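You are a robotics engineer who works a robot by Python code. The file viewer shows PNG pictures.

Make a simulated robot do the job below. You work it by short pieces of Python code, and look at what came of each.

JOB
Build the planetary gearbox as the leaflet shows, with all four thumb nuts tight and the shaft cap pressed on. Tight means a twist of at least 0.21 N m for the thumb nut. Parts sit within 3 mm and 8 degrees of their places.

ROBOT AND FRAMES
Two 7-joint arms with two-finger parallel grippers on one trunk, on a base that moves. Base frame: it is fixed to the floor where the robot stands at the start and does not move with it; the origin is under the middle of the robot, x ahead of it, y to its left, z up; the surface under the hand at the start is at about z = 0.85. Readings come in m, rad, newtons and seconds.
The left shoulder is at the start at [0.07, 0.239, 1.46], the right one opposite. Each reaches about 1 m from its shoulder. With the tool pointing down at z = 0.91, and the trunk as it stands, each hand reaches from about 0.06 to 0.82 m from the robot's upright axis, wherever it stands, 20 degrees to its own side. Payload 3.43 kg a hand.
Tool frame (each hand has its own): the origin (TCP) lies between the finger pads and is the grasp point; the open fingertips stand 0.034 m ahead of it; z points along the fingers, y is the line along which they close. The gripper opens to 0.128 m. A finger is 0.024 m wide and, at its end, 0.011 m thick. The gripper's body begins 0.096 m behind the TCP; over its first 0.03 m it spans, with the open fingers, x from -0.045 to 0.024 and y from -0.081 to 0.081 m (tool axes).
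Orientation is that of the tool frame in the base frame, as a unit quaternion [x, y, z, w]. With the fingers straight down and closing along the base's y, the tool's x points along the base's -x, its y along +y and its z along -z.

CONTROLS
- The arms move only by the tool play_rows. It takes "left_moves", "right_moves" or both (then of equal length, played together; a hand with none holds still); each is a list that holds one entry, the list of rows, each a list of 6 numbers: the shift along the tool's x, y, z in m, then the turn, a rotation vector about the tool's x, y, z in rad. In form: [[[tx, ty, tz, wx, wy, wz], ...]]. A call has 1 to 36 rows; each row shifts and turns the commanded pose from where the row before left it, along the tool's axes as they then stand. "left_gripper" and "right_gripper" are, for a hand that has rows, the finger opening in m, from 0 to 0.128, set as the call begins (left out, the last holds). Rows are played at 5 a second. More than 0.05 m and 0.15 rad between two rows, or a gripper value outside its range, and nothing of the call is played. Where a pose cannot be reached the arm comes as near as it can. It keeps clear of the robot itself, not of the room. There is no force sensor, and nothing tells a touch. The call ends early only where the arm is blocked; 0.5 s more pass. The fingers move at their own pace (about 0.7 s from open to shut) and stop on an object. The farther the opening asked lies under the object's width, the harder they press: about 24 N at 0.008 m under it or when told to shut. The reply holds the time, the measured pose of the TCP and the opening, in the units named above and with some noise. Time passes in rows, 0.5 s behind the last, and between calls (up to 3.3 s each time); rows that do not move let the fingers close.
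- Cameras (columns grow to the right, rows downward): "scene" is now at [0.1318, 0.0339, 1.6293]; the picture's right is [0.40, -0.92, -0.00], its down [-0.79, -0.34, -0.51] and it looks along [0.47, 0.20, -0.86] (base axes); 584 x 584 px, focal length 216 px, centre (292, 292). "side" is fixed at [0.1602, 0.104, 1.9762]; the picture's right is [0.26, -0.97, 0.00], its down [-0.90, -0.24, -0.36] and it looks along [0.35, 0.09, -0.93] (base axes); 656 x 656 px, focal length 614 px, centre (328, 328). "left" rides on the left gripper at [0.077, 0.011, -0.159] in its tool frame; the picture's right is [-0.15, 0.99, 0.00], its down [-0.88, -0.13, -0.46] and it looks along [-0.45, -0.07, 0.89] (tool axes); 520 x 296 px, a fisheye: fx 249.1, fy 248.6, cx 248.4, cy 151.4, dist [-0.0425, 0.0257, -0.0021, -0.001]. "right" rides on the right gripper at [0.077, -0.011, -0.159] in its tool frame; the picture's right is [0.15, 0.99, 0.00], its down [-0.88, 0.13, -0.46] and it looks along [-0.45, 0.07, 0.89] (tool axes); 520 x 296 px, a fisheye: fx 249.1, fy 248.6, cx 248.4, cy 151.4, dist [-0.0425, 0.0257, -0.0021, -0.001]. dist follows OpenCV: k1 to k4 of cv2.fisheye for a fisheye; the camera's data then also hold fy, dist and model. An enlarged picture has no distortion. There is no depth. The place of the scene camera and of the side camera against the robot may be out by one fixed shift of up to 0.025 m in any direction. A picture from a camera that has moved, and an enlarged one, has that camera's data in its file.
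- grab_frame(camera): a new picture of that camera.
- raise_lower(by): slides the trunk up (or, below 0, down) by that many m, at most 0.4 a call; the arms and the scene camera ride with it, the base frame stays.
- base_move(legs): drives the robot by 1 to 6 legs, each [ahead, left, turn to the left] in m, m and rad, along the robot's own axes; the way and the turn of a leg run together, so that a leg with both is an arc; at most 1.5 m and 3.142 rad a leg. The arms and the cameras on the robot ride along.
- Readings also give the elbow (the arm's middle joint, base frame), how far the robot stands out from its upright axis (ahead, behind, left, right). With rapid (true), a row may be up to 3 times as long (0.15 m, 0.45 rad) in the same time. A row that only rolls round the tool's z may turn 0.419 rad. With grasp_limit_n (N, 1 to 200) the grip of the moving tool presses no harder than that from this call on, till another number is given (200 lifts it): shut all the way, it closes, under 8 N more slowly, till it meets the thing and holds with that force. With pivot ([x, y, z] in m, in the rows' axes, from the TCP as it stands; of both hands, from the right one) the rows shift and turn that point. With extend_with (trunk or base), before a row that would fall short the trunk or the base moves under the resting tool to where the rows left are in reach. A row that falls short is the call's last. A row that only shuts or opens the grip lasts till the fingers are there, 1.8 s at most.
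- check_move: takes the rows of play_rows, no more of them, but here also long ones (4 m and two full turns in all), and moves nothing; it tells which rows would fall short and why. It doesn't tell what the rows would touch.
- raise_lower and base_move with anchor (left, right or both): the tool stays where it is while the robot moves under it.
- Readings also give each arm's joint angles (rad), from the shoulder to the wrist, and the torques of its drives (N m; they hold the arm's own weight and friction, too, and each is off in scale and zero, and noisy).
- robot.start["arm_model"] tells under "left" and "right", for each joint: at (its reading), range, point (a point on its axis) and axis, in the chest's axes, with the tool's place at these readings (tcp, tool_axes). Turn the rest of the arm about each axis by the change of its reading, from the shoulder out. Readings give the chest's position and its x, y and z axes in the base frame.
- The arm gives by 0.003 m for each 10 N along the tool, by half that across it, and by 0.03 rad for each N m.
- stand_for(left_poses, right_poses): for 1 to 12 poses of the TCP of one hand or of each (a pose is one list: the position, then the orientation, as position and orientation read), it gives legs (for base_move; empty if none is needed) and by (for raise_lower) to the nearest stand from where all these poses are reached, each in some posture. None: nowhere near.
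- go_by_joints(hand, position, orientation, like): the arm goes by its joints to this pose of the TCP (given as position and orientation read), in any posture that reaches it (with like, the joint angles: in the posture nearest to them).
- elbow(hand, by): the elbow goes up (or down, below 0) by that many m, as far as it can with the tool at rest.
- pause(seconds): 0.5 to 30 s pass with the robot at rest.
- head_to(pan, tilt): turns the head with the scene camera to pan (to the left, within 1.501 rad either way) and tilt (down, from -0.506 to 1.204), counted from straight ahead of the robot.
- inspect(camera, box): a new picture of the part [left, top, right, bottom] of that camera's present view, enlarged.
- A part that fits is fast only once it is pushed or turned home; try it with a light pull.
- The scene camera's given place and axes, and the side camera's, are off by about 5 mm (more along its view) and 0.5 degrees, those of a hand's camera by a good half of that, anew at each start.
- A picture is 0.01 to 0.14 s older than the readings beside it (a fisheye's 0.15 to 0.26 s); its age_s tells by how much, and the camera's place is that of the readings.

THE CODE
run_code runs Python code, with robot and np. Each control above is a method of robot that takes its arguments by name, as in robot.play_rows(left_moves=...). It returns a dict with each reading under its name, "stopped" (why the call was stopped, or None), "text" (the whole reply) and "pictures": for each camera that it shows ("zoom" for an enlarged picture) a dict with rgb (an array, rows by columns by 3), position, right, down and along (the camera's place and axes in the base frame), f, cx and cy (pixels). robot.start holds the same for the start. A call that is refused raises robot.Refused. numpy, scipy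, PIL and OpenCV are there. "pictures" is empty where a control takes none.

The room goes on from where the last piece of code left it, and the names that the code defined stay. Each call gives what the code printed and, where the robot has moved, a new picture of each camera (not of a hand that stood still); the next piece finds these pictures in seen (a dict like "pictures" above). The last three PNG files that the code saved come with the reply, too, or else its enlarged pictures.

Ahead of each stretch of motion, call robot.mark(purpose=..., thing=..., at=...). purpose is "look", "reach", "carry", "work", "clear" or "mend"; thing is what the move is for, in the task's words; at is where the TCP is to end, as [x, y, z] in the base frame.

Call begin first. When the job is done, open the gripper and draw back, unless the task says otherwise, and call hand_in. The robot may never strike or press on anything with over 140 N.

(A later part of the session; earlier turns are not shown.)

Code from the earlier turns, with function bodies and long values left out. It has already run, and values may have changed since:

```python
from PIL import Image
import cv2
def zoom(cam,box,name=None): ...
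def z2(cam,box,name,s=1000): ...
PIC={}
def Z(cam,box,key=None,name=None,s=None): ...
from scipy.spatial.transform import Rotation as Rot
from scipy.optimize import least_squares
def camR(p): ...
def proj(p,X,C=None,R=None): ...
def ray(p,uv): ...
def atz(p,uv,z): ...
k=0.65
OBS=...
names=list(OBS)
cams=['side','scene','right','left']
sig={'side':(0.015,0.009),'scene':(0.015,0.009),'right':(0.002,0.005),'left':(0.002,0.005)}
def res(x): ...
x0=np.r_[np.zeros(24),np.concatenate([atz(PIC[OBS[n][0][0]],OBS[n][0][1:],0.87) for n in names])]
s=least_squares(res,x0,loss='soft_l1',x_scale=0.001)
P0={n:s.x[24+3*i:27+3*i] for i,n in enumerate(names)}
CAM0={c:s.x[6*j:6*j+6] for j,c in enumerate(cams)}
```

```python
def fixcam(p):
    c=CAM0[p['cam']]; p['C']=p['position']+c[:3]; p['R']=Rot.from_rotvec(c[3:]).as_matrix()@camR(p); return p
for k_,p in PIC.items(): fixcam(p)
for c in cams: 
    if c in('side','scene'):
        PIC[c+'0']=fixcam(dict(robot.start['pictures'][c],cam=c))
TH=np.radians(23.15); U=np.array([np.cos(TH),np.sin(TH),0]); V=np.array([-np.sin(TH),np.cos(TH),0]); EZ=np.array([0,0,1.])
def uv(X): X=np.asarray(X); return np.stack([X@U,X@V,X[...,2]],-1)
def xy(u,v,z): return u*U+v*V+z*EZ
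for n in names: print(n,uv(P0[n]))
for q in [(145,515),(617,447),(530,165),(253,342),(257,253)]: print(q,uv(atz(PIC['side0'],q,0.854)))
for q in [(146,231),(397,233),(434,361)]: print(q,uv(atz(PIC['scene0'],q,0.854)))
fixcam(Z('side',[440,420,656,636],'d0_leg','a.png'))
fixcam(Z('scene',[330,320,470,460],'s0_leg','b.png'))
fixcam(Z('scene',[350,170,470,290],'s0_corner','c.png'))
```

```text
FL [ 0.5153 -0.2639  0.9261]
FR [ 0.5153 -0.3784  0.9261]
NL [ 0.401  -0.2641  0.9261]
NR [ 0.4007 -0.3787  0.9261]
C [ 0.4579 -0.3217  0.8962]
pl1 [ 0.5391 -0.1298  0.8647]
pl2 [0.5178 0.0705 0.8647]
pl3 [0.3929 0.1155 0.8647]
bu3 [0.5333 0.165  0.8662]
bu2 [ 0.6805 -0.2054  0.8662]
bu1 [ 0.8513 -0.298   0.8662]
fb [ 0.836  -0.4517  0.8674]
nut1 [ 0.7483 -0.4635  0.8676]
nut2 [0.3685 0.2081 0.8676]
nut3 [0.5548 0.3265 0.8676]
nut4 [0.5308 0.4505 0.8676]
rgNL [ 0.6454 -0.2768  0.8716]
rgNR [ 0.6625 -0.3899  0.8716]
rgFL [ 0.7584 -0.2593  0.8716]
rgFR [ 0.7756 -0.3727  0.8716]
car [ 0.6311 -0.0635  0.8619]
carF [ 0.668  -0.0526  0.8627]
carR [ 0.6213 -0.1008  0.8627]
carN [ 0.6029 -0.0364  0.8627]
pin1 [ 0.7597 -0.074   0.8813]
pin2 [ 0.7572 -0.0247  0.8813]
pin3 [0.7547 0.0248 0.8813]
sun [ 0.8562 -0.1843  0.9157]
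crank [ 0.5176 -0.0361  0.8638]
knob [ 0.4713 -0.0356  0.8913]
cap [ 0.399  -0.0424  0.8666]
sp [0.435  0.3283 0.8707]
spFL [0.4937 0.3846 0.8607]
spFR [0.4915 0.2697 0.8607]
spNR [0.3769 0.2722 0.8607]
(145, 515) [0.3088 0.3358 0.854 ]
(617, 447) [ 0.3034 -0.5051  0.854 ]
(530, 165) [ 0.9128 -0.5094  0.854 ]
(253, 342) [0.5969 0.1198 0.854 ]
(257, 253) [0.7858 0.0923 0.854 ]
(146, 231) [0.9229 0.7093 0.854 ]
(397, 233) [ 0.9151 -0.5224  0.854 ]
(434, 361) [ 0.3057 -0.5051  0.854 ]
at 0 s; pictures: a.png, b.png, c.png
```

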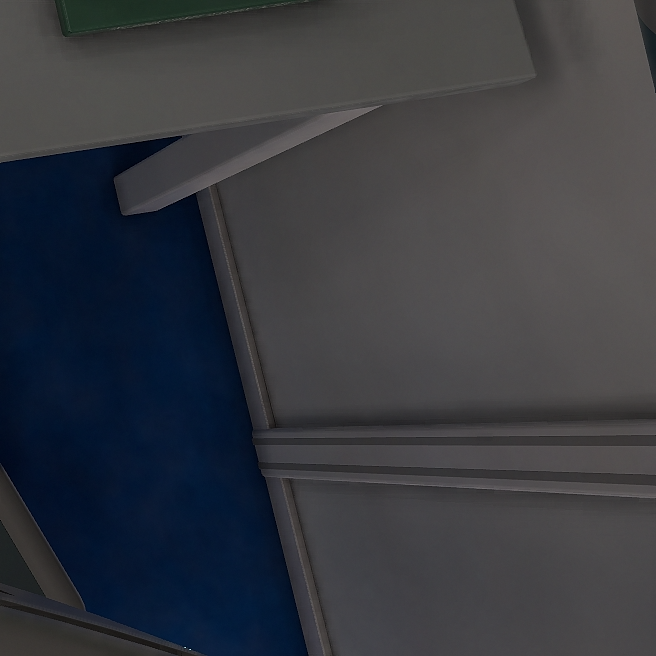

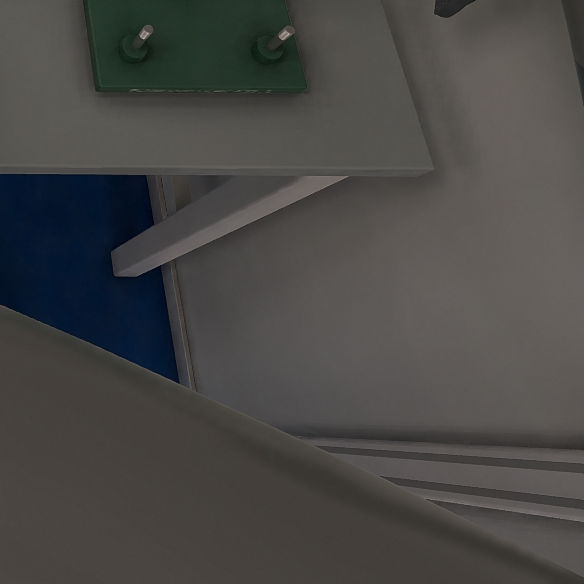

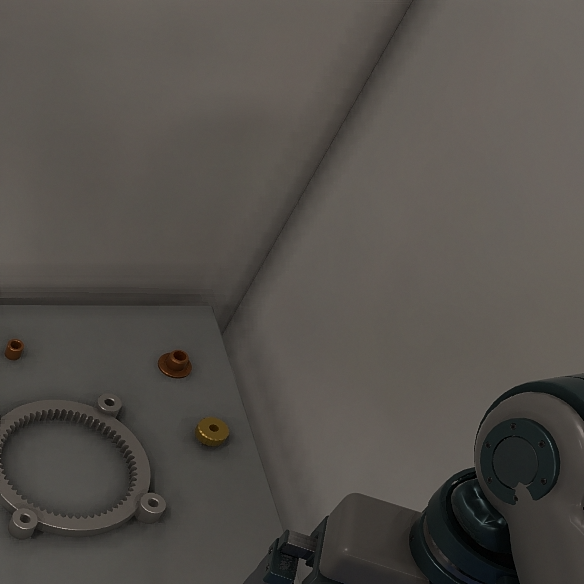

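```python
p=PIC['d0_leg']
for q in [(122,214),(115,178),(196,192),(304,650),(253,432),(262,476)]: print(q,uv(atz(p,q,0.0)))
for z in (0.06,0.1): print([uv(atz(p,q,z)) for q in [(218,185),(331,650)]])
p=PIC['s0_leg']
for q in [(115,276),(147,177),(179,382)]: print(q,uv(atz(p,q,0.0)))
# corner line
p=PIC['s0_corner']
for q in [(225,330),(411,2)]:
    d=ray(p,q); print('corner az',[uv(p['C']+d*(u_-p['C']@U)/(d@U)) for u_ in (0.94,0.97)])
# left-hand camera view of the wall foot
p=PIC['r0_mid']; k=0.65
for q in [(362,268),(290,0),(463,108),(543,127),(404,190),(435,245),(592,110)]: print(q,[atz(p,np.array(q)*k,z) for z in (0.0,0.2,0.3)])
# leaflet top corners
def tri(obs):
    A=np.zeros((3,3));b=np.zeros(3)
    for p,q in obs:
        d=ray(p,q);d/=np.linalg.norm(d);M=np.eye(3)-np.outer(d,d);A+=M;b+=M@p.get('C',p['position'])
    return np.linalg.solve(A,b)
print('leaflet top right',uv(tri([(PIC['side0'],(239,198.5)),(PIC['scene0'],(260,212.5))])))
```

```text
(122, 214) [ 0.3278 -0.4642  0.    ]
(115, 178) [ 0.364  -0.4655  0.    ]
(196, 192) [ 0.3382 -0.5444  0.    ]
(304, 650) [-0.0879 -0.5406  0.    ]
(253, 432) [ 0.1061 -0.5427  0.    ]
(262, 476) [ 0.0659 -0.5411  0.    ]
[array([ 0.337 , -0.5499,  0.06  ]), array([-0.0832, -0.5473,  0.06  ])]
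[array([ 0.3337, -0.5375,  0.1   ]), array([-0.0775, -0.5349,  0.1   ])]
(115, 276) [ 0.3269 -0.4658  0.    ]
(147, 177) [ 0.4871 -0.5449  0.    ]
(179, 382) [ 0.1738 -0.5439  0.    ]
corner az [array([ 0.94  , -0.5484,  0.7962]), array([ 0.97  , -0.5681,  0.7657])]
corner az [array([ 0.94  , -0.5468,  1.1475]), array([ 0.97  , -0.5664,  1.13  ])]
(362, 268) [array([ 0.3535, -0.4433,  0.    ]), array([ 0.3765, -0.4054,  0.2   ]), array([ 0.3881, -0.3865,  0.3   ])]
(290, 0) [array([-0.3479, -0.7248,  0.    ]), array([-0.2036, -0.6383,  0.2   ]), array([-0.1315, -0.595 ,  0.3   ])]
(463, 108) [array([-0.2177, -0.0877,  0.    ]), array([-0.0959, -0.1112,  0.2   ]), array([-0.0351, -0.123 ,  0.3   ])]
(543, 127) [array([-0.2199,  0.2414,  0.    ]), array([-0.0977,  0.161 ,  0.2   ]), array([-0.0367,  0.1208,  0.3   ])]
(404, 190) [array([ 0.0399, -0.2767,  0.    ]), array([ 0.1171, -0.2676,  0.2   ]), array([ 0.1558, -0.2631,  0.3   ])]
(435, 245) [array([ 0.2064, -0.0957,  0.    ]), array([ 0.2549, -0.1179,  0.2   ]), array([ 0.2791, -0.129 ,  0.3   ])]
(592, 110) [array([-0.2879,  0.4079,  0.    ]), array([-0.154 ,  0.2987,  0.2   ]), array([-0.0871,  0.2441,  0.3   ])]
leaflet top right [0.7468 0.0983 1.112 ]
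at 0 s; pictures: none, as the robot has not moved
```

```python
fixcam(Z('side',[140,30,340,230],'d0_lg','a.png',900))
fixcam(Z('scene',[180,70,335,225],'s0_lg','b.png',900))
fixcam(Z('left',[0,95,70,165],'l0_rf','c.png',800))
```

```text
at 0 s; pictures: a.png, b.png, c.png
```

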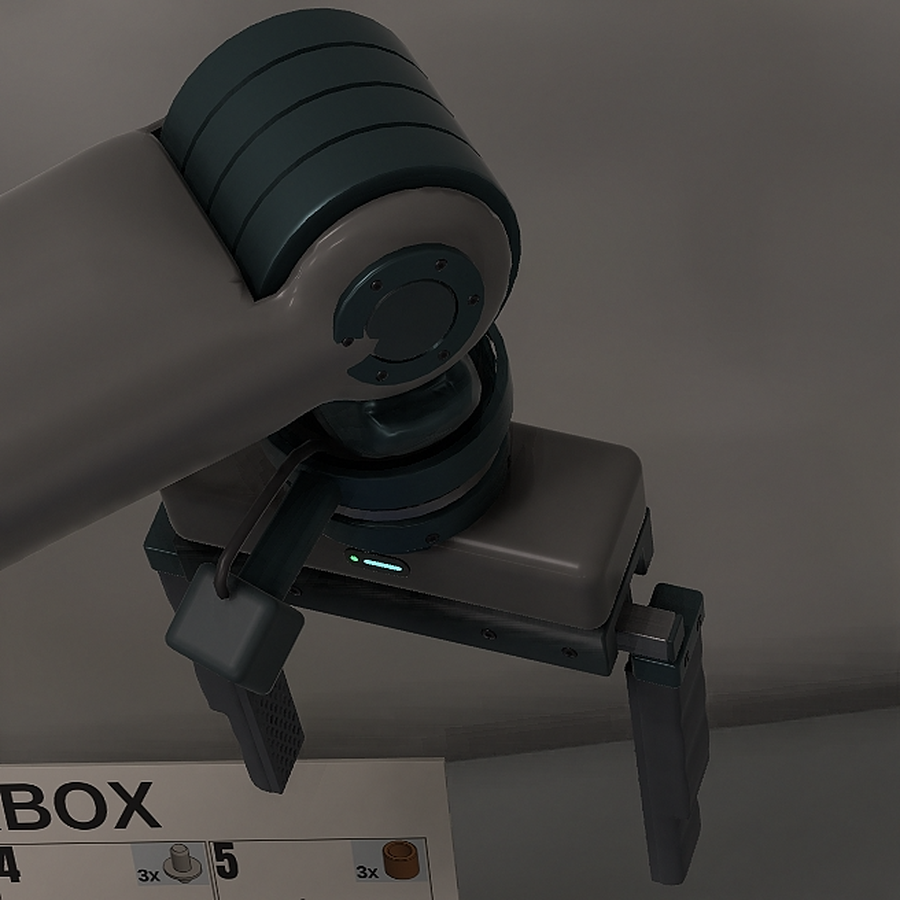

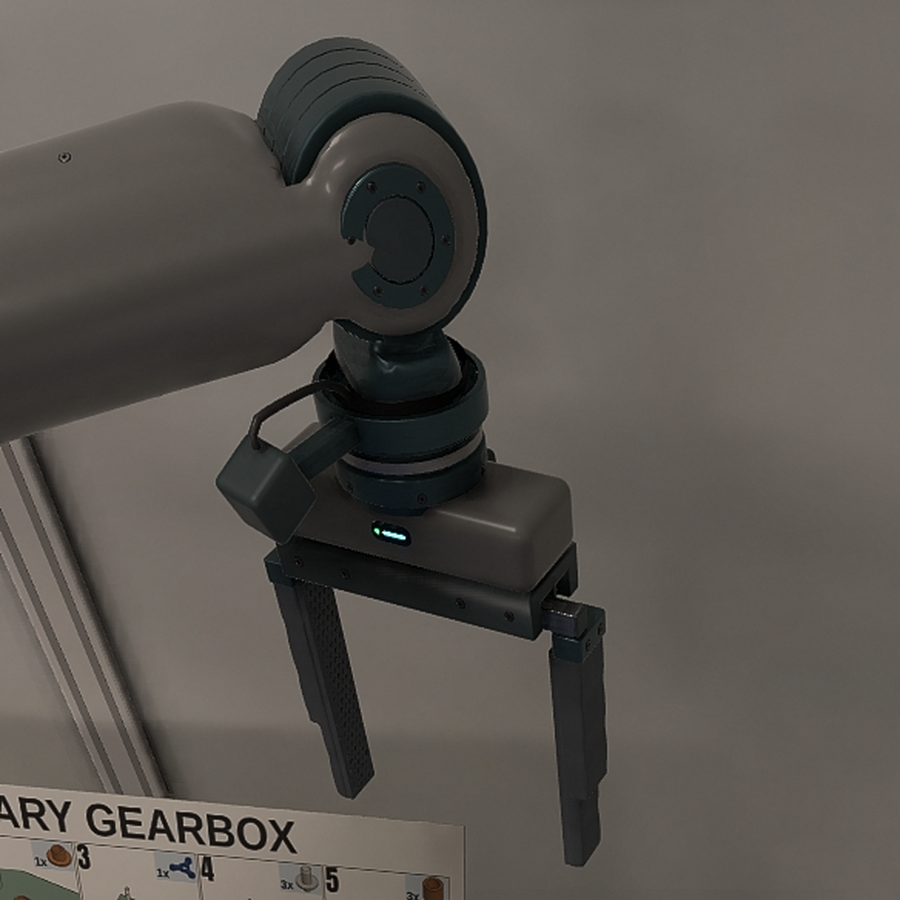

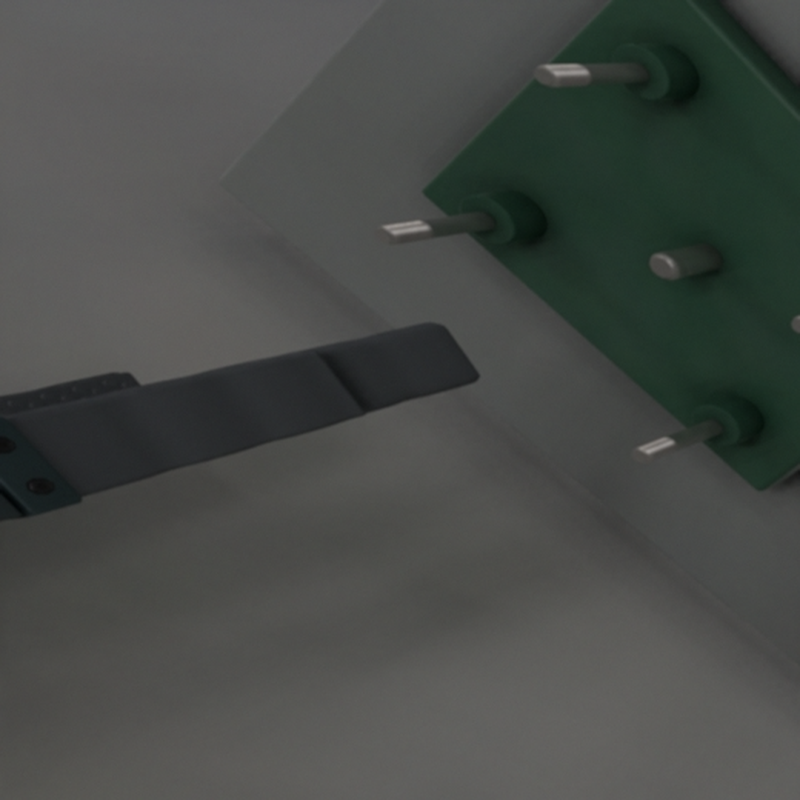

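```python
AM=robot.start['arm_model']
def rotm(ax,a):
    ax=np.asarray(ax,float);ax=ax/np.linalg.norm(ax);K=np.array([[0,-ax[2],ax[1]],[ax[2],0,-ax[0]],[-ax[1],ax[0],0]])
    return np.eye(3)+np.sin(a)*K+(1-np.cos(a))*K@K
def fk(h,q):
    m=AM[h];R=np.eye(3);t=np.zeros(3);pts=[];axs=[]
    for i in range(7):
        P=np.array(m['point'][i]);A=np.array(m['axis'][i])
        pts.append(R@P+t);axs.append(R@A)
        Ri=rotm(A,q[i]-m['at'][i]); t=t+R@(P-Ri@P); R=R@Ri
    return R@np.array(m['tcp'])+t, R@np.array(m['tool_axes']).T, np.array(pts),np.array(axs)
def Rdown(yaw):  # yaw = azimuth to which the camera looks (tool -x), base frame
    c,s=np.cos(yaw),np.sin(yaw); return np.array([[-c,-s,0],[-s,c,0],[0,0,-1.]]).T
def ik(h,pos,R,q0,it=60,qn=None):
    q=np.array(q0,float);rg=np.array(AM[h]['range'])
    for _ in range(it):
        p,Rc,pts,axs=fk(h,q)
        e=np.r_[pos-p,0.3*Rot.from_matrix(R@Rc.T).as_rotvec()]
        if np.linalg.norm(e)<2e-4: break
        J=np.vstack([np.cross(axs,p-pts).T,0.3*axs.T])
        act=np.ones(7,bool)
        for _2 in range(3):
            Ja=J*act; dq=Ja.T@np.linalg.solve(Ja@Ja.T+1e-4*np.eye(6),e)
            bad=((q+dq<rg[:,0]+0.03)&(dq<0))|((q+dq>rg[:,1]-0.03)&(dq>0))
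            if not (bad&act).any(): break
            act&=~bad
        dq*=min(1,0.3/np.abs(dq).max()); q=np.clip(q+dq,rg[:,0]+0.02,rg[:,1]-0.02)
    return q,np.linalg.norm(e),pts
for h in ('left','right'):
    p,R,pts,axs=fk(h,AM[h]['at']); print(h,np.linalg.norm(pts[3]-pts[1]),np.linalg.norm(pts[5]-pts[3]),np.linalg.norm(p-pts[5]))
    for q4 in (0.035,0.3,0.6,0.9,2.5):
        q=np.array(AM[h]['at']);q[3]=q4;_,_,pts,_=fk(h,q);print(q4,np.linalg.norm(pts[5]-pts[1]).round(3),end='; ')
    print(); print(fk(h,np.zeros(7)+[0,0,0,0.035,0,0,0])[2])
def pose(P,yaw): return list(map(float,P))+list(map(float,Rot.from_matrix(Rdown(yaw)).as_quat()))
rp=[pose([*P0[n][:2],z],TH) for n,z in [('fb',0.89),('fb',0.97),('sun',0.92),('sun',0.99),('bu1',0.89),('pin3',0.9),('C',0.9),('C',1.0),('NR',0.95),('cap',0.89),('pl3',0.89),('bu3',0.89)]]
lp=[pose([*P0[n][:2],z],0) for n,z in [('nut4',0.89),('nut3',0.89),('sp',0.89),('C',0.95),('C',1.02),('NL',0.95),('FL',0.95),('NR',0.95)]]
print(robot.stand_for(right_poses=rp)['text'])
print(robot.stand_for(right_poses=rp,left_poses=lp)['text'])
```

```text
left 0.4296828365201477 0.3382483555022847 0.23600423725009684
0.035 0.766; 0.3 0.766; 0.6 0.751; 0.9 0.718; 2.5 0.315; 
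[[ 0.0644  0.1621  0.0007]
 [ 0.0644  0.2382  0.0008]
 [ 0.0649  0.2384 -0.1278]
 [ 0.0987  0.2386 -0.4276]
 [ 0.0703  0.2387 -0.5365]
 [ 0.0792  0.239  -0.7652]
 [ 0.0813  0.239  -0.8202]]
right 0.4296022695470777 0.33811953507598463 0.23600550841029116
0.035 0.766; 0.3 0.766; 0.6 0.751; 0.9 0.718; 2.5 0.315; 
[[ 0.0644 -0.1645  0.0005]
 [ 0.0644 -0.2406  0.0004]
 [ 0.0649 -0.2405 -0.1281]
 [ 0.0987 -0.2403 -0.4278]
 [ 0.0702 -0.2402 -0.5367]
 [ 0.0791 -0.2399 -0.7654]
 [ 0.0813 -0.2399 -0.8203]]
legs: [[0.225, 0.225, 0.0], [0.0, 0.0, 0.524]]
by: 0.0
legs: None
by: None
at 0 s; pictures: scene, side
```

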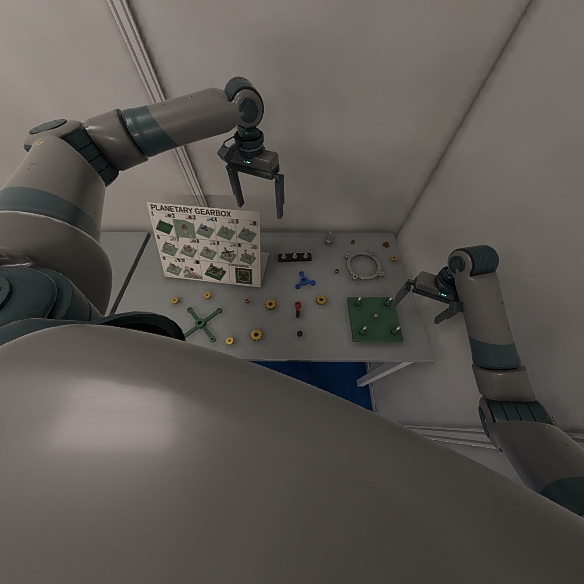

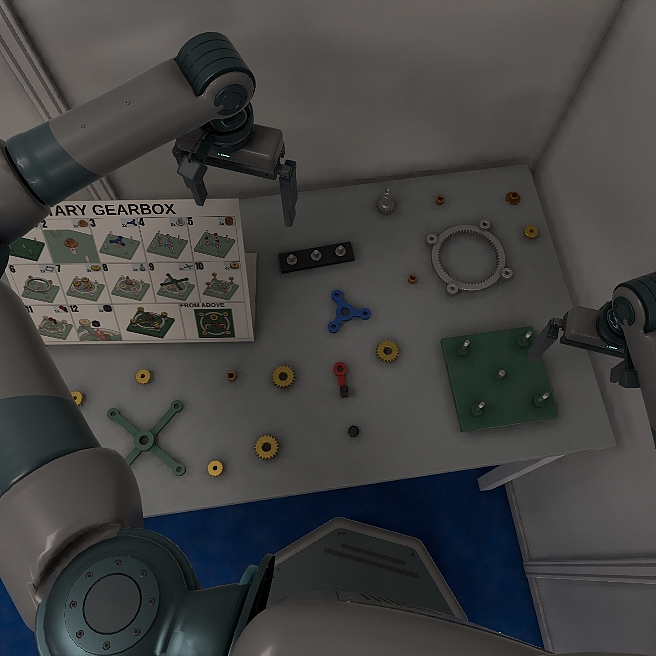

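```python
print(robot.start['right_orientation'],robot.start['right_position'],robot.start['right_opening'])
def enh(rgb,g=0.6,hi=None):
    a=rgb.astype(float); hi=hi or np.percentile(a,99.8); return (255*np.clip(a/hi,0,1)**g).astype(np.uint8)
def save(rgb,name,s=None):
    im=Image.fromarray(rgb)
    if s: im=im.resize((s,int(s*im.height/im.width)),Image.LANCZOS)
    im.save(name)
p=Z('right',[125,95,195,165],'r0_fm'); save(enh(p['rgb'],1.0),'a.png',1040); print(p['f'])
p=Z('right',[310,115,380,185],'r0_fp'); save(enh(p['rgb'],1.0),'b.png',1040); print(p['f'])
p=Z('right',[50,90,200,240],'r0_fm2'); save(enh(p['rgb'],1.0),'c.png',1040); print(p['f'])
p=Z('right',[305,115,435,245],'r0_fp2')
```

```text
[0.0, 1.0, 0.001, -0.001] [0.5636, -0.2127, 0.9992] 0.1279
1528.3
1514.1
560.1
at 0 s; pictures: a.png, b.png, c.png
```

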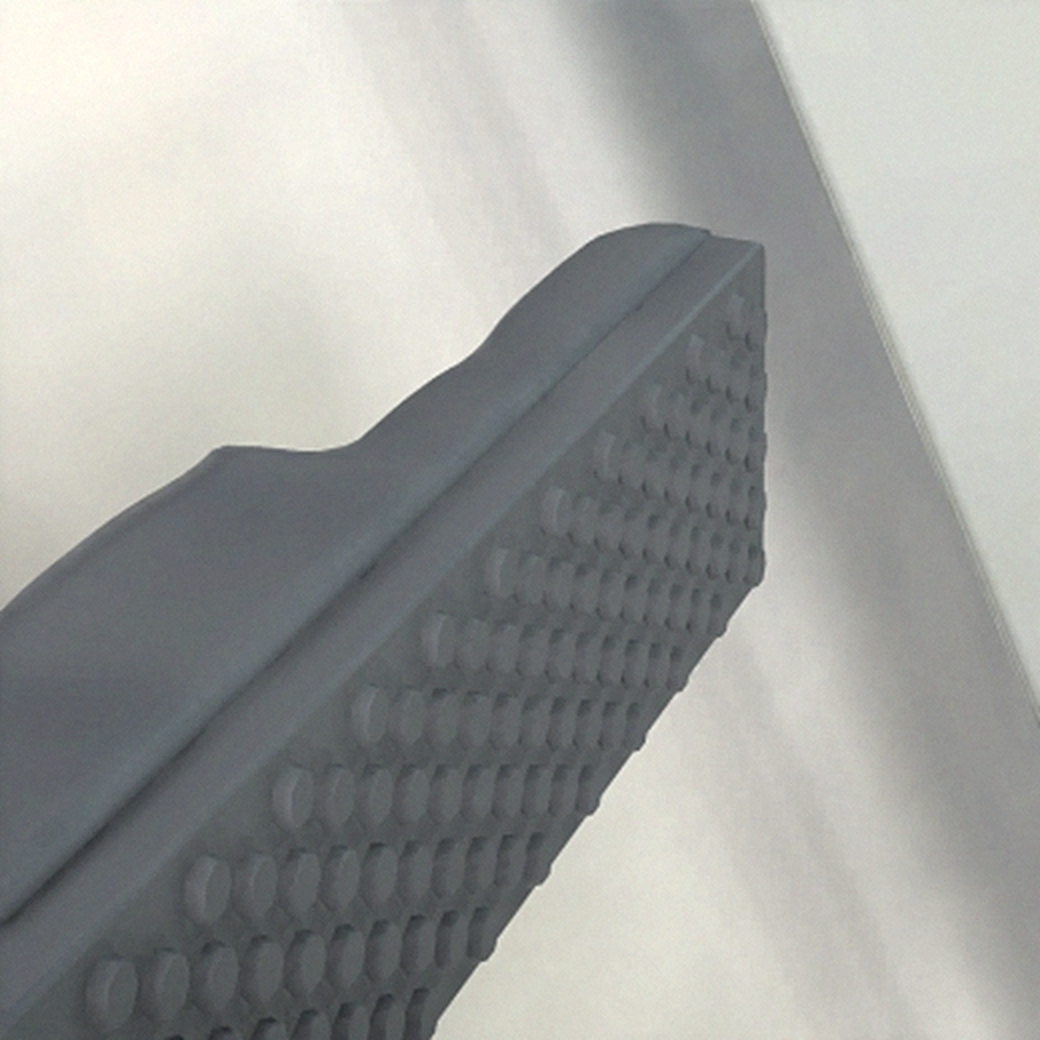

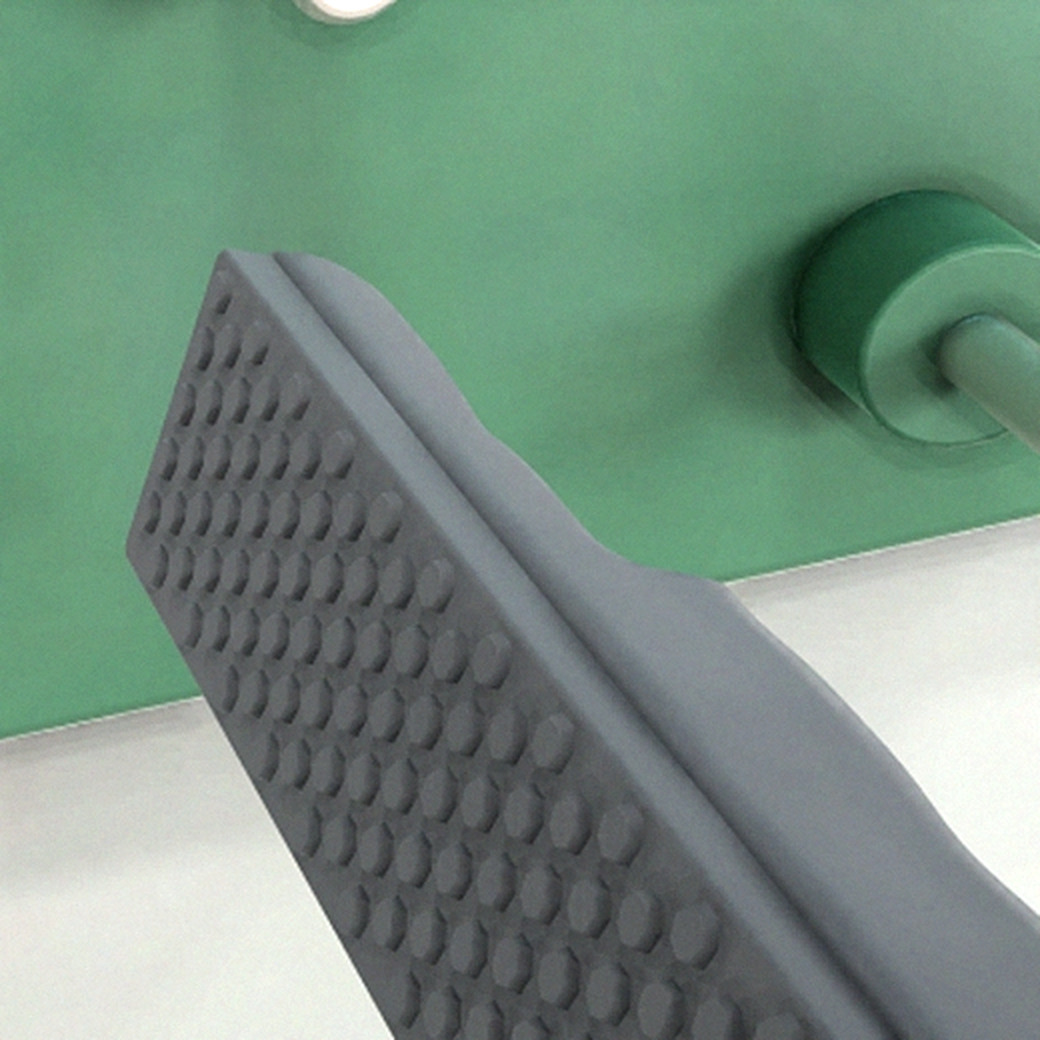

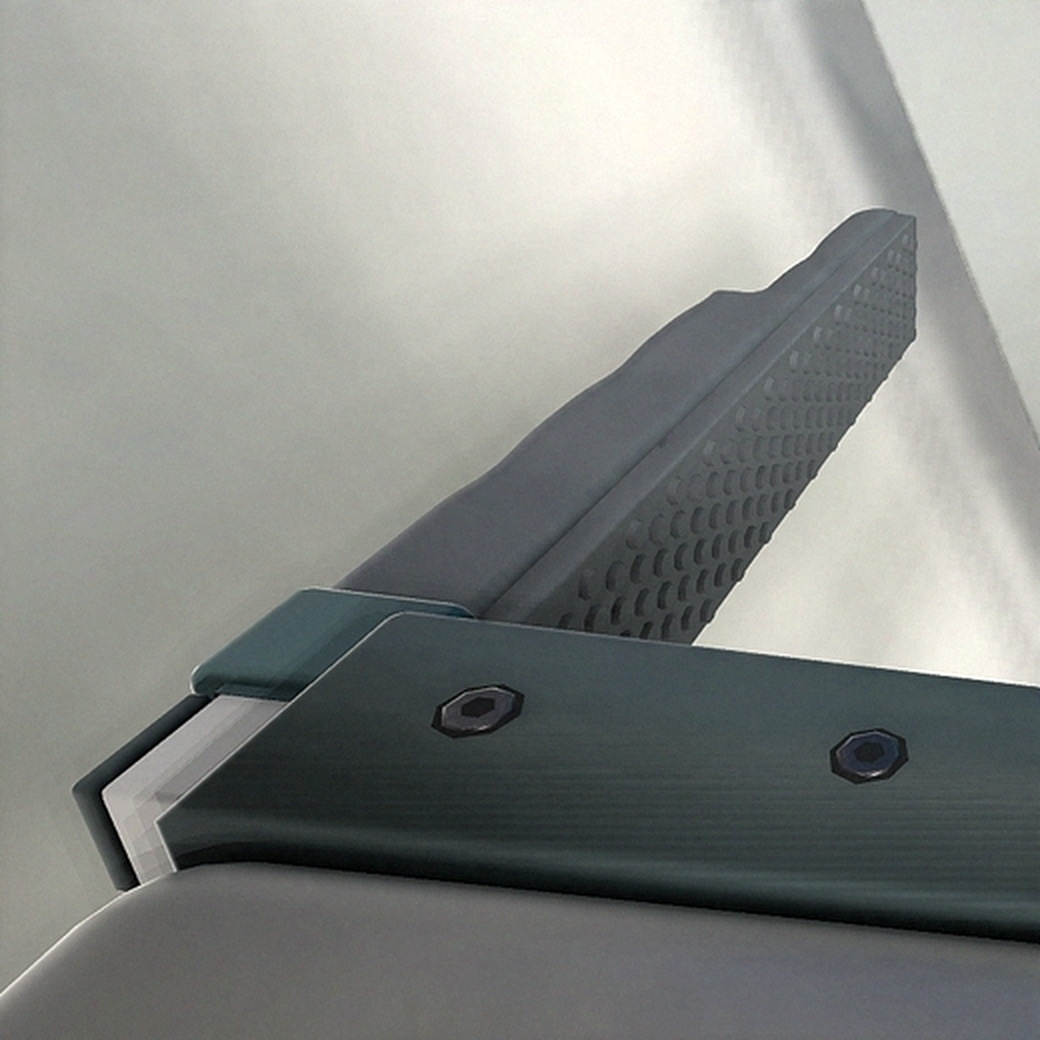

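```python
def toolT(rd,h='right'): return np.array(rd[h+'_position']),Rot.from_quat(rd[h+'_orientation']).as_matrix()
tp,tR=toolT(robot.start)
p=PIC['r0_fm']
print('N',tR.T@(p['position']-tp)); print(tR.T@camR(p))
tpl,tRl=toolT(robot.start,'left'); p=PIC['l0_rf']; print('Nl',tRl.T@(p['position']-tpl)); print(tRl.T@camR(p))
for key,qs in [('r0_fm',[(765,242),(762,580)]),('r0_fp',[(222,248),(126,550)])]:
    p=PIC[key]
    for q in qs:
        d=tR.T@ray(p,np.array(q)/2); c=tR.T@(p['position']-tp); print(key,c+d*(0.034-c[2])/d[2])
# keep 6x views of every part from the fixed cameras
def boxfor(cam,X,half=None):
    p0=dict(robot.start['pictures'][cam]) if cam in('side',) else None
for n in ['C','FL','FR','NL','NR','pl1','pl2','pl3','bu1','bu2','bu3','fb','nut1','nut2','nut3','nut4','car','pin2','sun','crank','cap','sp']:
    for cam,half in (('side',55),('scene',49)):
        q=proj(PIC[cam+'0'],P0[n]-[0,0,0.005])
        fixcam(Z(cam,[q[0]-half,q[1]-half,q[0]+half,q[1]+half],cam+'0_'+n))
rc=np.mean([P0[n] for n in ('rgNL','rgNR','rgFL','rgFR')],0); P0['ring']=rc
for cam,half in (('side',55),('scene',49)):
    q=proj(PIC[cam+'0'],rc); fixcam(Z(cam,[q[0]-half,q[1]-half,q[0]+half,q[1]+half],cam+'0_ring'))
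def crop(p,X,h,s=330):
    q=proj(p,X); M=np.array([[s/(2*h),0,-(q[0]-h-0.5)*s/(2*h)-0.5],[0,s/(2*h),-(q[1]-h-0.5)*s/(2*h)-0.5]])
    return cv2.warpAffine(p['rgb'],M,(s,s),flags=cv2.INTER_CUBIC)
save(np.vstack([np.hstack([enh(crop(PIC[c+'0_'+n],P0[n]-[0,0,dz],h*(1 if c=='side' else 0.5)),0.8) for n,h,dz in [('fb',55,0.006),('sun',90,0.03),('pin2',50,0.008),('cap',50,0.005)]]) for c in('side','scene')]),'a.png')
save(np.vstack([np.hstack([enh(crop(PIC[c+'0_'+n],P0[n]-[0,0,dz],h*(1 if c=='side' else 0.5)),0.8) for n,h,dz in [('nut1',55,0.006),('nut4',60,0.005),('bu1',40,0.006),('FR',90,0.03)]]) for c in('side','scene')]),'b.png')
```

```text
N [ 0.0768 -0.0112 -0.1598]
[[ 0.1467 -0.8794 -0.4529]
 [ 0.9892  0.1317  0.0647]
 [ 0.0027 -0.4575  0.8892]]
Nl [ 0.0779  0.0115 -0.159 ]
[[-0.1442 -0.882  -0.4486]
 [ 0.9895 -0.1279 -0.0667]
 [ 0.0015 -0.4535  0.8912]]
r0_fm [ 0.0107 -0.0638  0.034 ]
r0_fm [-0.0133 -0.0639  0.034 ]
r0_fp [0.0103 0.0666 0.034 ]
r0_fp [-0.0132  0.0667  0.034 ]
at 0 s; pictures: a.png, b.png
```

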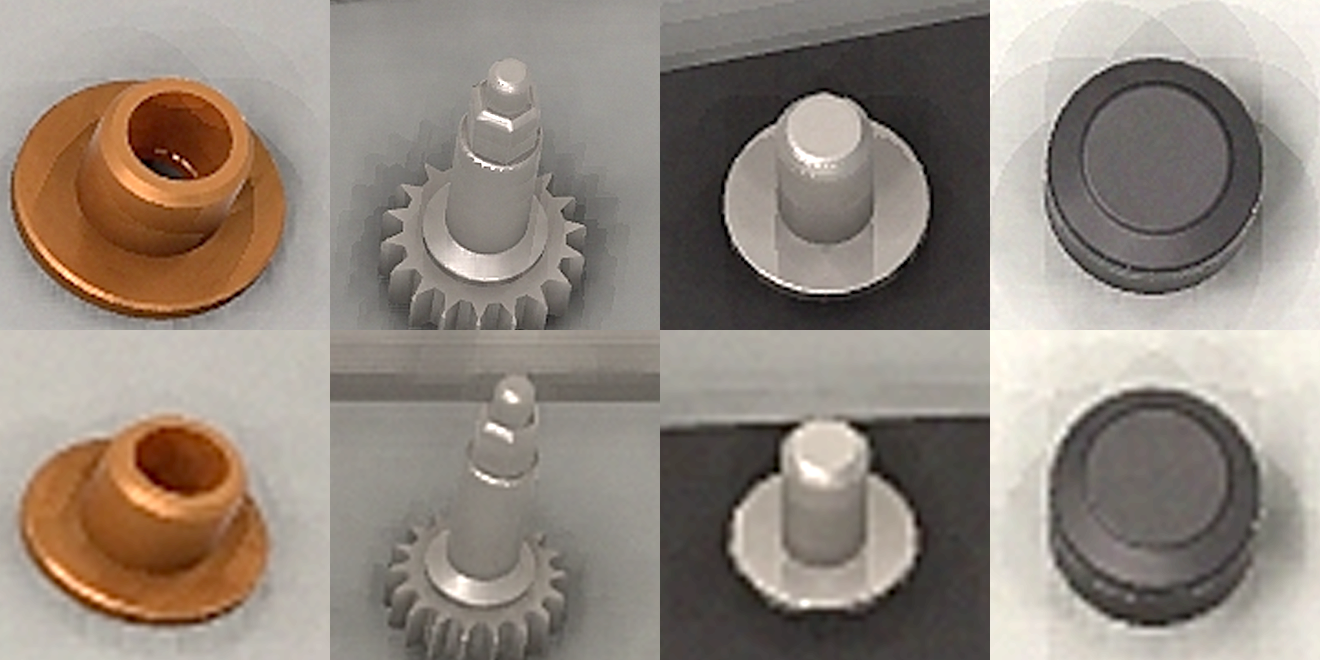

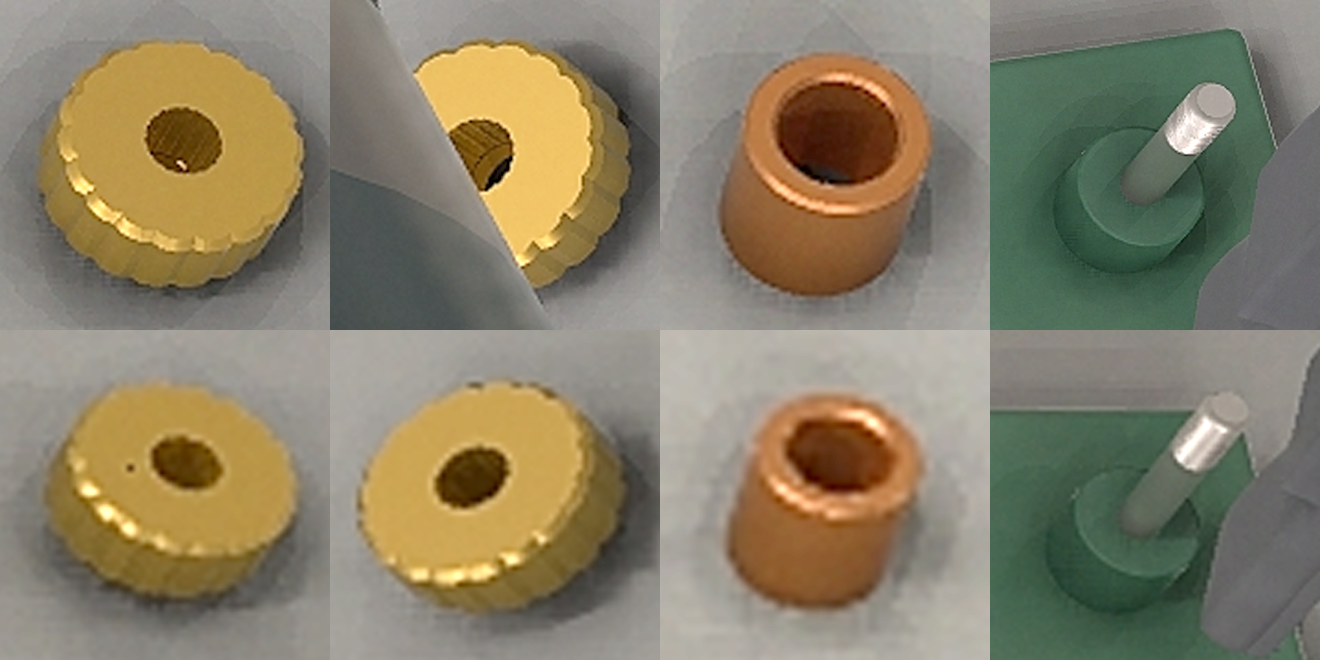

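```python
LOG=[]
def show(r):
    global RD
    RD=r
    print('t',r.get('time_s'),'stopped',r['stopped'])
    if 'right_position' in r:
        print(' R uv',uv(r['right_position']),'open',r['right_opening'],'elbow uv',uv(r['right_elbow']))
        print(' q',r['right_joint angles'],'tau',r['right_joint torques'])
        print(' chest',r['chest position'],'base',r['robot x, y, heading'],'L uv',uv(r['left_position']))
    LOG.append({k:v for k,v in r.items() if k!='pictures'})
robot.mark(purpose='reach',thing='flanged bushing',at=[float(P0['fb'][0]),float(P0['fb'][1]),0.893])
r=robot.base_move(legs=[[0.0966,0.1784,0.439]]); show(r); print(r['text'])
r=robot.head_to(pan=-0.75,tilt=1.0); show(r)
```

```text
t 2.5 stopped None
 R uv [ 0.6991 -0.0255  0.9984] open 0.1279 elbow uv [ 0.4346 -0.2001  1.1156]
 q [0.496, 0.365, -0.499, 1.78, 0.59, -2.018, 0.602] tau [19.02, 4.14, 5.67, 6.37, -0.07, -0.04, -0.12]
 chest [0.0576, 0.2048, 1.4597] base [0.054, 0.2024, 0.449] L uv [0.714  0.5468 1.1975]
time_s: 2.5
left_position: [0.4415, 0.7835, 1.1975]
left_orientation: [-0.222, 0.975, -0.001, -0.001]
left_opening: 0.1281
left_joint angles: [1.342, 0.955, -1.307, 1.768, 1.456, -1.67, 0.791]
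left_joint torques: [21.92, 2.67, 8.7, 0.05, 0.02, 0.16, -0.09]
left_elbow: [0.1097, 0.8634, 1.4058]
right_position: [0.6528, 0.2514, 0.9984]
right_orientation: [-0.223, 0.975, -0.001, -0.001]
right_opening: 0.1279
right_joint angles: [0.496, 0.365, -0.499, 1.78, 0.59, -2.018, 0.602]
right_joint torques: [19.02, 4.14, 5.67, 6.37, -0.07, -0.04, -0.12]
right_elbow: [0.4783, -0.0131, 1.1156]
trunk travel left (down, up): [-0.94, 0.0]
robot x, y, heading: [0.054, 0.2024, 0.449]
stands out: [0.657, 0.299, 0.652, 0.458]
chest position: [0.0576, 0.2048, 1.4597]
chest axes: [[0.9012, 0.4335, -0.0036], [-0.4335, 0.9012, -0.0001], [0.0032, 0.0016, 1.0]]
head pan, tilt: [0.407, 1.033]
t 4.3 stopped None
 R uv [ 0.6991 -0.0223  0.9993] open 0.1279 elbow uv [ 0.4346 -0.2001  1.1156]
 q [0.496, 0.365, -0.499, 1.778, 0.59, -2.016, 0.602] tau [18.8, 4.87, 5.75, 6.79, -0.01, -0.11, -0.08]
 chest [0.0578, 0.2048, 1.4589] base [0.054, 0.2024, 0.449] L uv [0.7137 0.5478 1.1969]
at 4 s; pictures: scene, right, left, side
```

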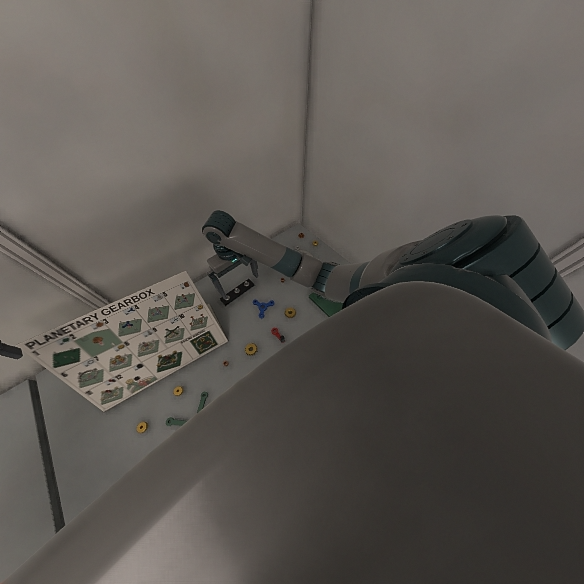

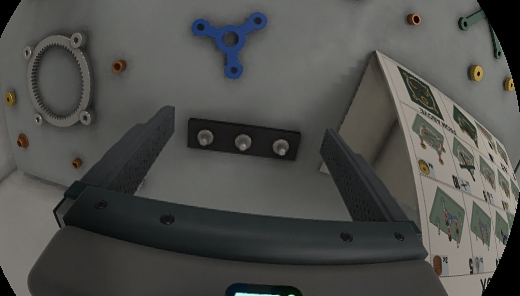

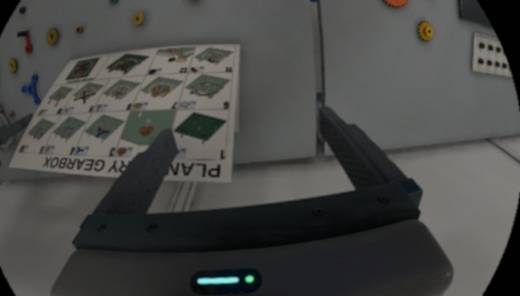

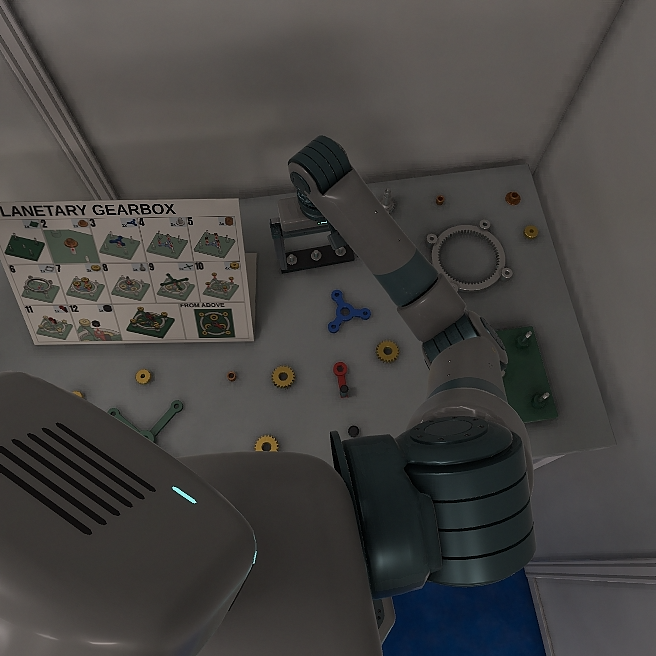

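```python
print(r['text'])
for k_,p in seen.items(): print(k_,{a:b for a,b in p.items() if a!='rgb'})
for k_,p in r['pictures'].items(): print(k_,{a:b for a,b in p.items() if a!='rgb'})
def rel(rd_base,p):
    x,y,a=rd_base; Rz=rotm([0,0,1],a); return Rz.T@(p['position']-[x,y,0]), Rz.T@camR(p)
print(rel(robot.start['robot x, y, heading'],robot.start['pictures']['right'])); print(rel(r['robot x, y, heading'],seen['right']))
print(rel(robot.start['robot x, y, heading'],robot.start['pictures']['left'])); print(rel(r['robot x, y, heading'],seen['left']))
def fishpix(p,X):
    Y=(np.asarray(X,float)-p['position'])@camR(p); rr=np.hypot(Y[0],Y[1]); th=np.arctan2(rr,Y[2]); k=p['dist']
    td=th*(1+k[0]*th**2+k[1]*th**4+k[2]*th**6+k[3]*th**8)
    return np.array([p['f']*td*Y[0]/rr+p['cx'],p['fy']*td*Y[1]/rr+p['cy']])
def ZH(X,half=42,key=None,name=None,s=None,cam='right',fr=None):
    fr=fr or robot.grab_frame(camera=cam)['pictures'][cam]
    q=fishpix(fr,X); q=np.array([np.clip(q[0],half,520-half),np.clip(q[1],half,296-half)])
    return Z(cam,[q[0]-half,q[1]-half,q[0]+half,q[1]+half],key,name,s)
p=ZH(P0['car'],44,'r1_car'); save(enh(p['rgb'],0.8),'a.png',800); print(p['position'])
p=ZH(P0['pin2']-[0,0,.01],58,'r1_pins'); save(enh(p['rgb'],0.8),'b.png',800)
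p=ZH(P0['ring'],60,'r1_ring'); save(enh(p['rgb'],0.8),'c.png',800)
```

```text
time_s: 4.3
left_position: [0.4409, 0.7843, 1.1969]
left_orientation: [-0.222, 0.975, -0.001, -0.001]
left_opening: 0.1281
left_joint angles: [1.342, 0.955, -1.307, 1.768, 1.456, -1.669, 0.789]
left_joint torques: [22.07, 1.93, 8.78, 0.41, 0.09, 0.15, -0.06]
left_elbow: [0.1097, 0.8634, 1.4058]
right_position: [0.6516, 0.2543, 0.9993]
right_orientation: [-0.223, 0.975, -0.001, -0.001]
right_opening: 0.1279
right_joint angles: [0.496, 0.365, -0.499, 1.778, 0.59, -2.016, 0.602]
right_joint torques: [18.8, 4.87, 5.75, 6.79, -0.01, -0.11, -0.08]
right_elbow: [0.4783, -0.0131, 1.1156]
trunk travel left (down, up): [-0.94, 0.0]
robot x, y, heading: [0.054, 0.2024, 0.449]
stands out: [0.658, 0.299, 0.653, 0.457]
chest position: [0.0578, 0.2048, 1.4589]
chest axes: [[0.9011, 0.4336, -0.0039], [-0.4336, 0.9011, -0.0008], [0.0031, 0.0024, 1.0]]
head pan, tilt: [-0.75, 1.002]
scene {'position': array([0.1843, 0.2023, 1.6321]), 'right': array([-0.2978, -0.9546,  0.0032]), 'down': array([-0.8058,  0.2495, -0.537 ]), 'along': array([ 0.5119, -0.1625, -0.8436]), 'f': 216.0, 'cx': 292.0, 'cy': 292.0, 'age_s': 0.04}
right {'position': array([0.588 , 0.2106, 1.1577]), 'right': array([-0.5593,  0.8289, -0.0005]), 'down': array([0.7388, 0.4987, 0.4533]), 'along': array([ 0.376 ,  0.2532, -0.8914]), 'f': 249.1, 'cx': 248.4, 'cy': 151.4, 'fy': 248.6, 'dist': array([-0.0425,  0.0257, -0.0021, -0.001 ]), 'model': 'fisheye', 'age_s': 0.164}
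left {'position': array([0.3667, 0.7611, 1.3581]), 'right': array([-0.2958,  0.9553, -0.0012]), 'down': array([0.8507, 0.264 , 0.4546]), 'along': array([ 0.4346,  0.1335, -0.8907]), 'f': 249.1, 'cx': 248.4, 'cy': 151.4, 'fy': 248.6, 'dist': array([-0.0425,  0.0257, -0.0021, -0.001 ]), 'model': 'fisheye', 'age_s': 0.216}
side {'position': array([0.1602, 0.104 , 1.9762]), 'right': array([ 0.2578, -0.9662,  0.    ]), 'down': array([-0.9011, -0.2404, -0.3608]), 'along': array([ 0.3486,  0.093 , -0.9326]), 'f': 613.7, 'cx': 328.0, 'cy': 328.0, 'age_s': 0.04}
(array([ 0.4907, -0.223 ,  1.1591]), array([[-0.1457,  0.8804,  0.4512],
       [ 0.9893,  0.1299,  0.066 ],
       [-0.0005,  0.456 , -0.89  ]]))
(array([ 0.4846, -0.2244,  1.1577]), array([[-0.1441,  0.882 ,  0.4486],
       [ 0.9896,  0.1286,  0.0649],
       [-0.0005,  0.4533, -0.8914]]))
(array([0.5287, 0.3692, 1.357 ]), array([[ 0.1452,  0.8819,  0.4485],
       [ 0.9894, -0.1288, -0.0672],
       [-0.0015,  0.4535, -0.8912]]))
(array([0.5242, 0.3676, 1.3581]), array([[ 0.1482,  0.8809,  0.4494],
       [ 0.989 , -0.1314, -0.0684],
       [-0.0012,  0.4546, -0.8907]]))
[0.588  0.2106 1.1577]
at 4 s; pictures: a.png, b.png, c.png
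```

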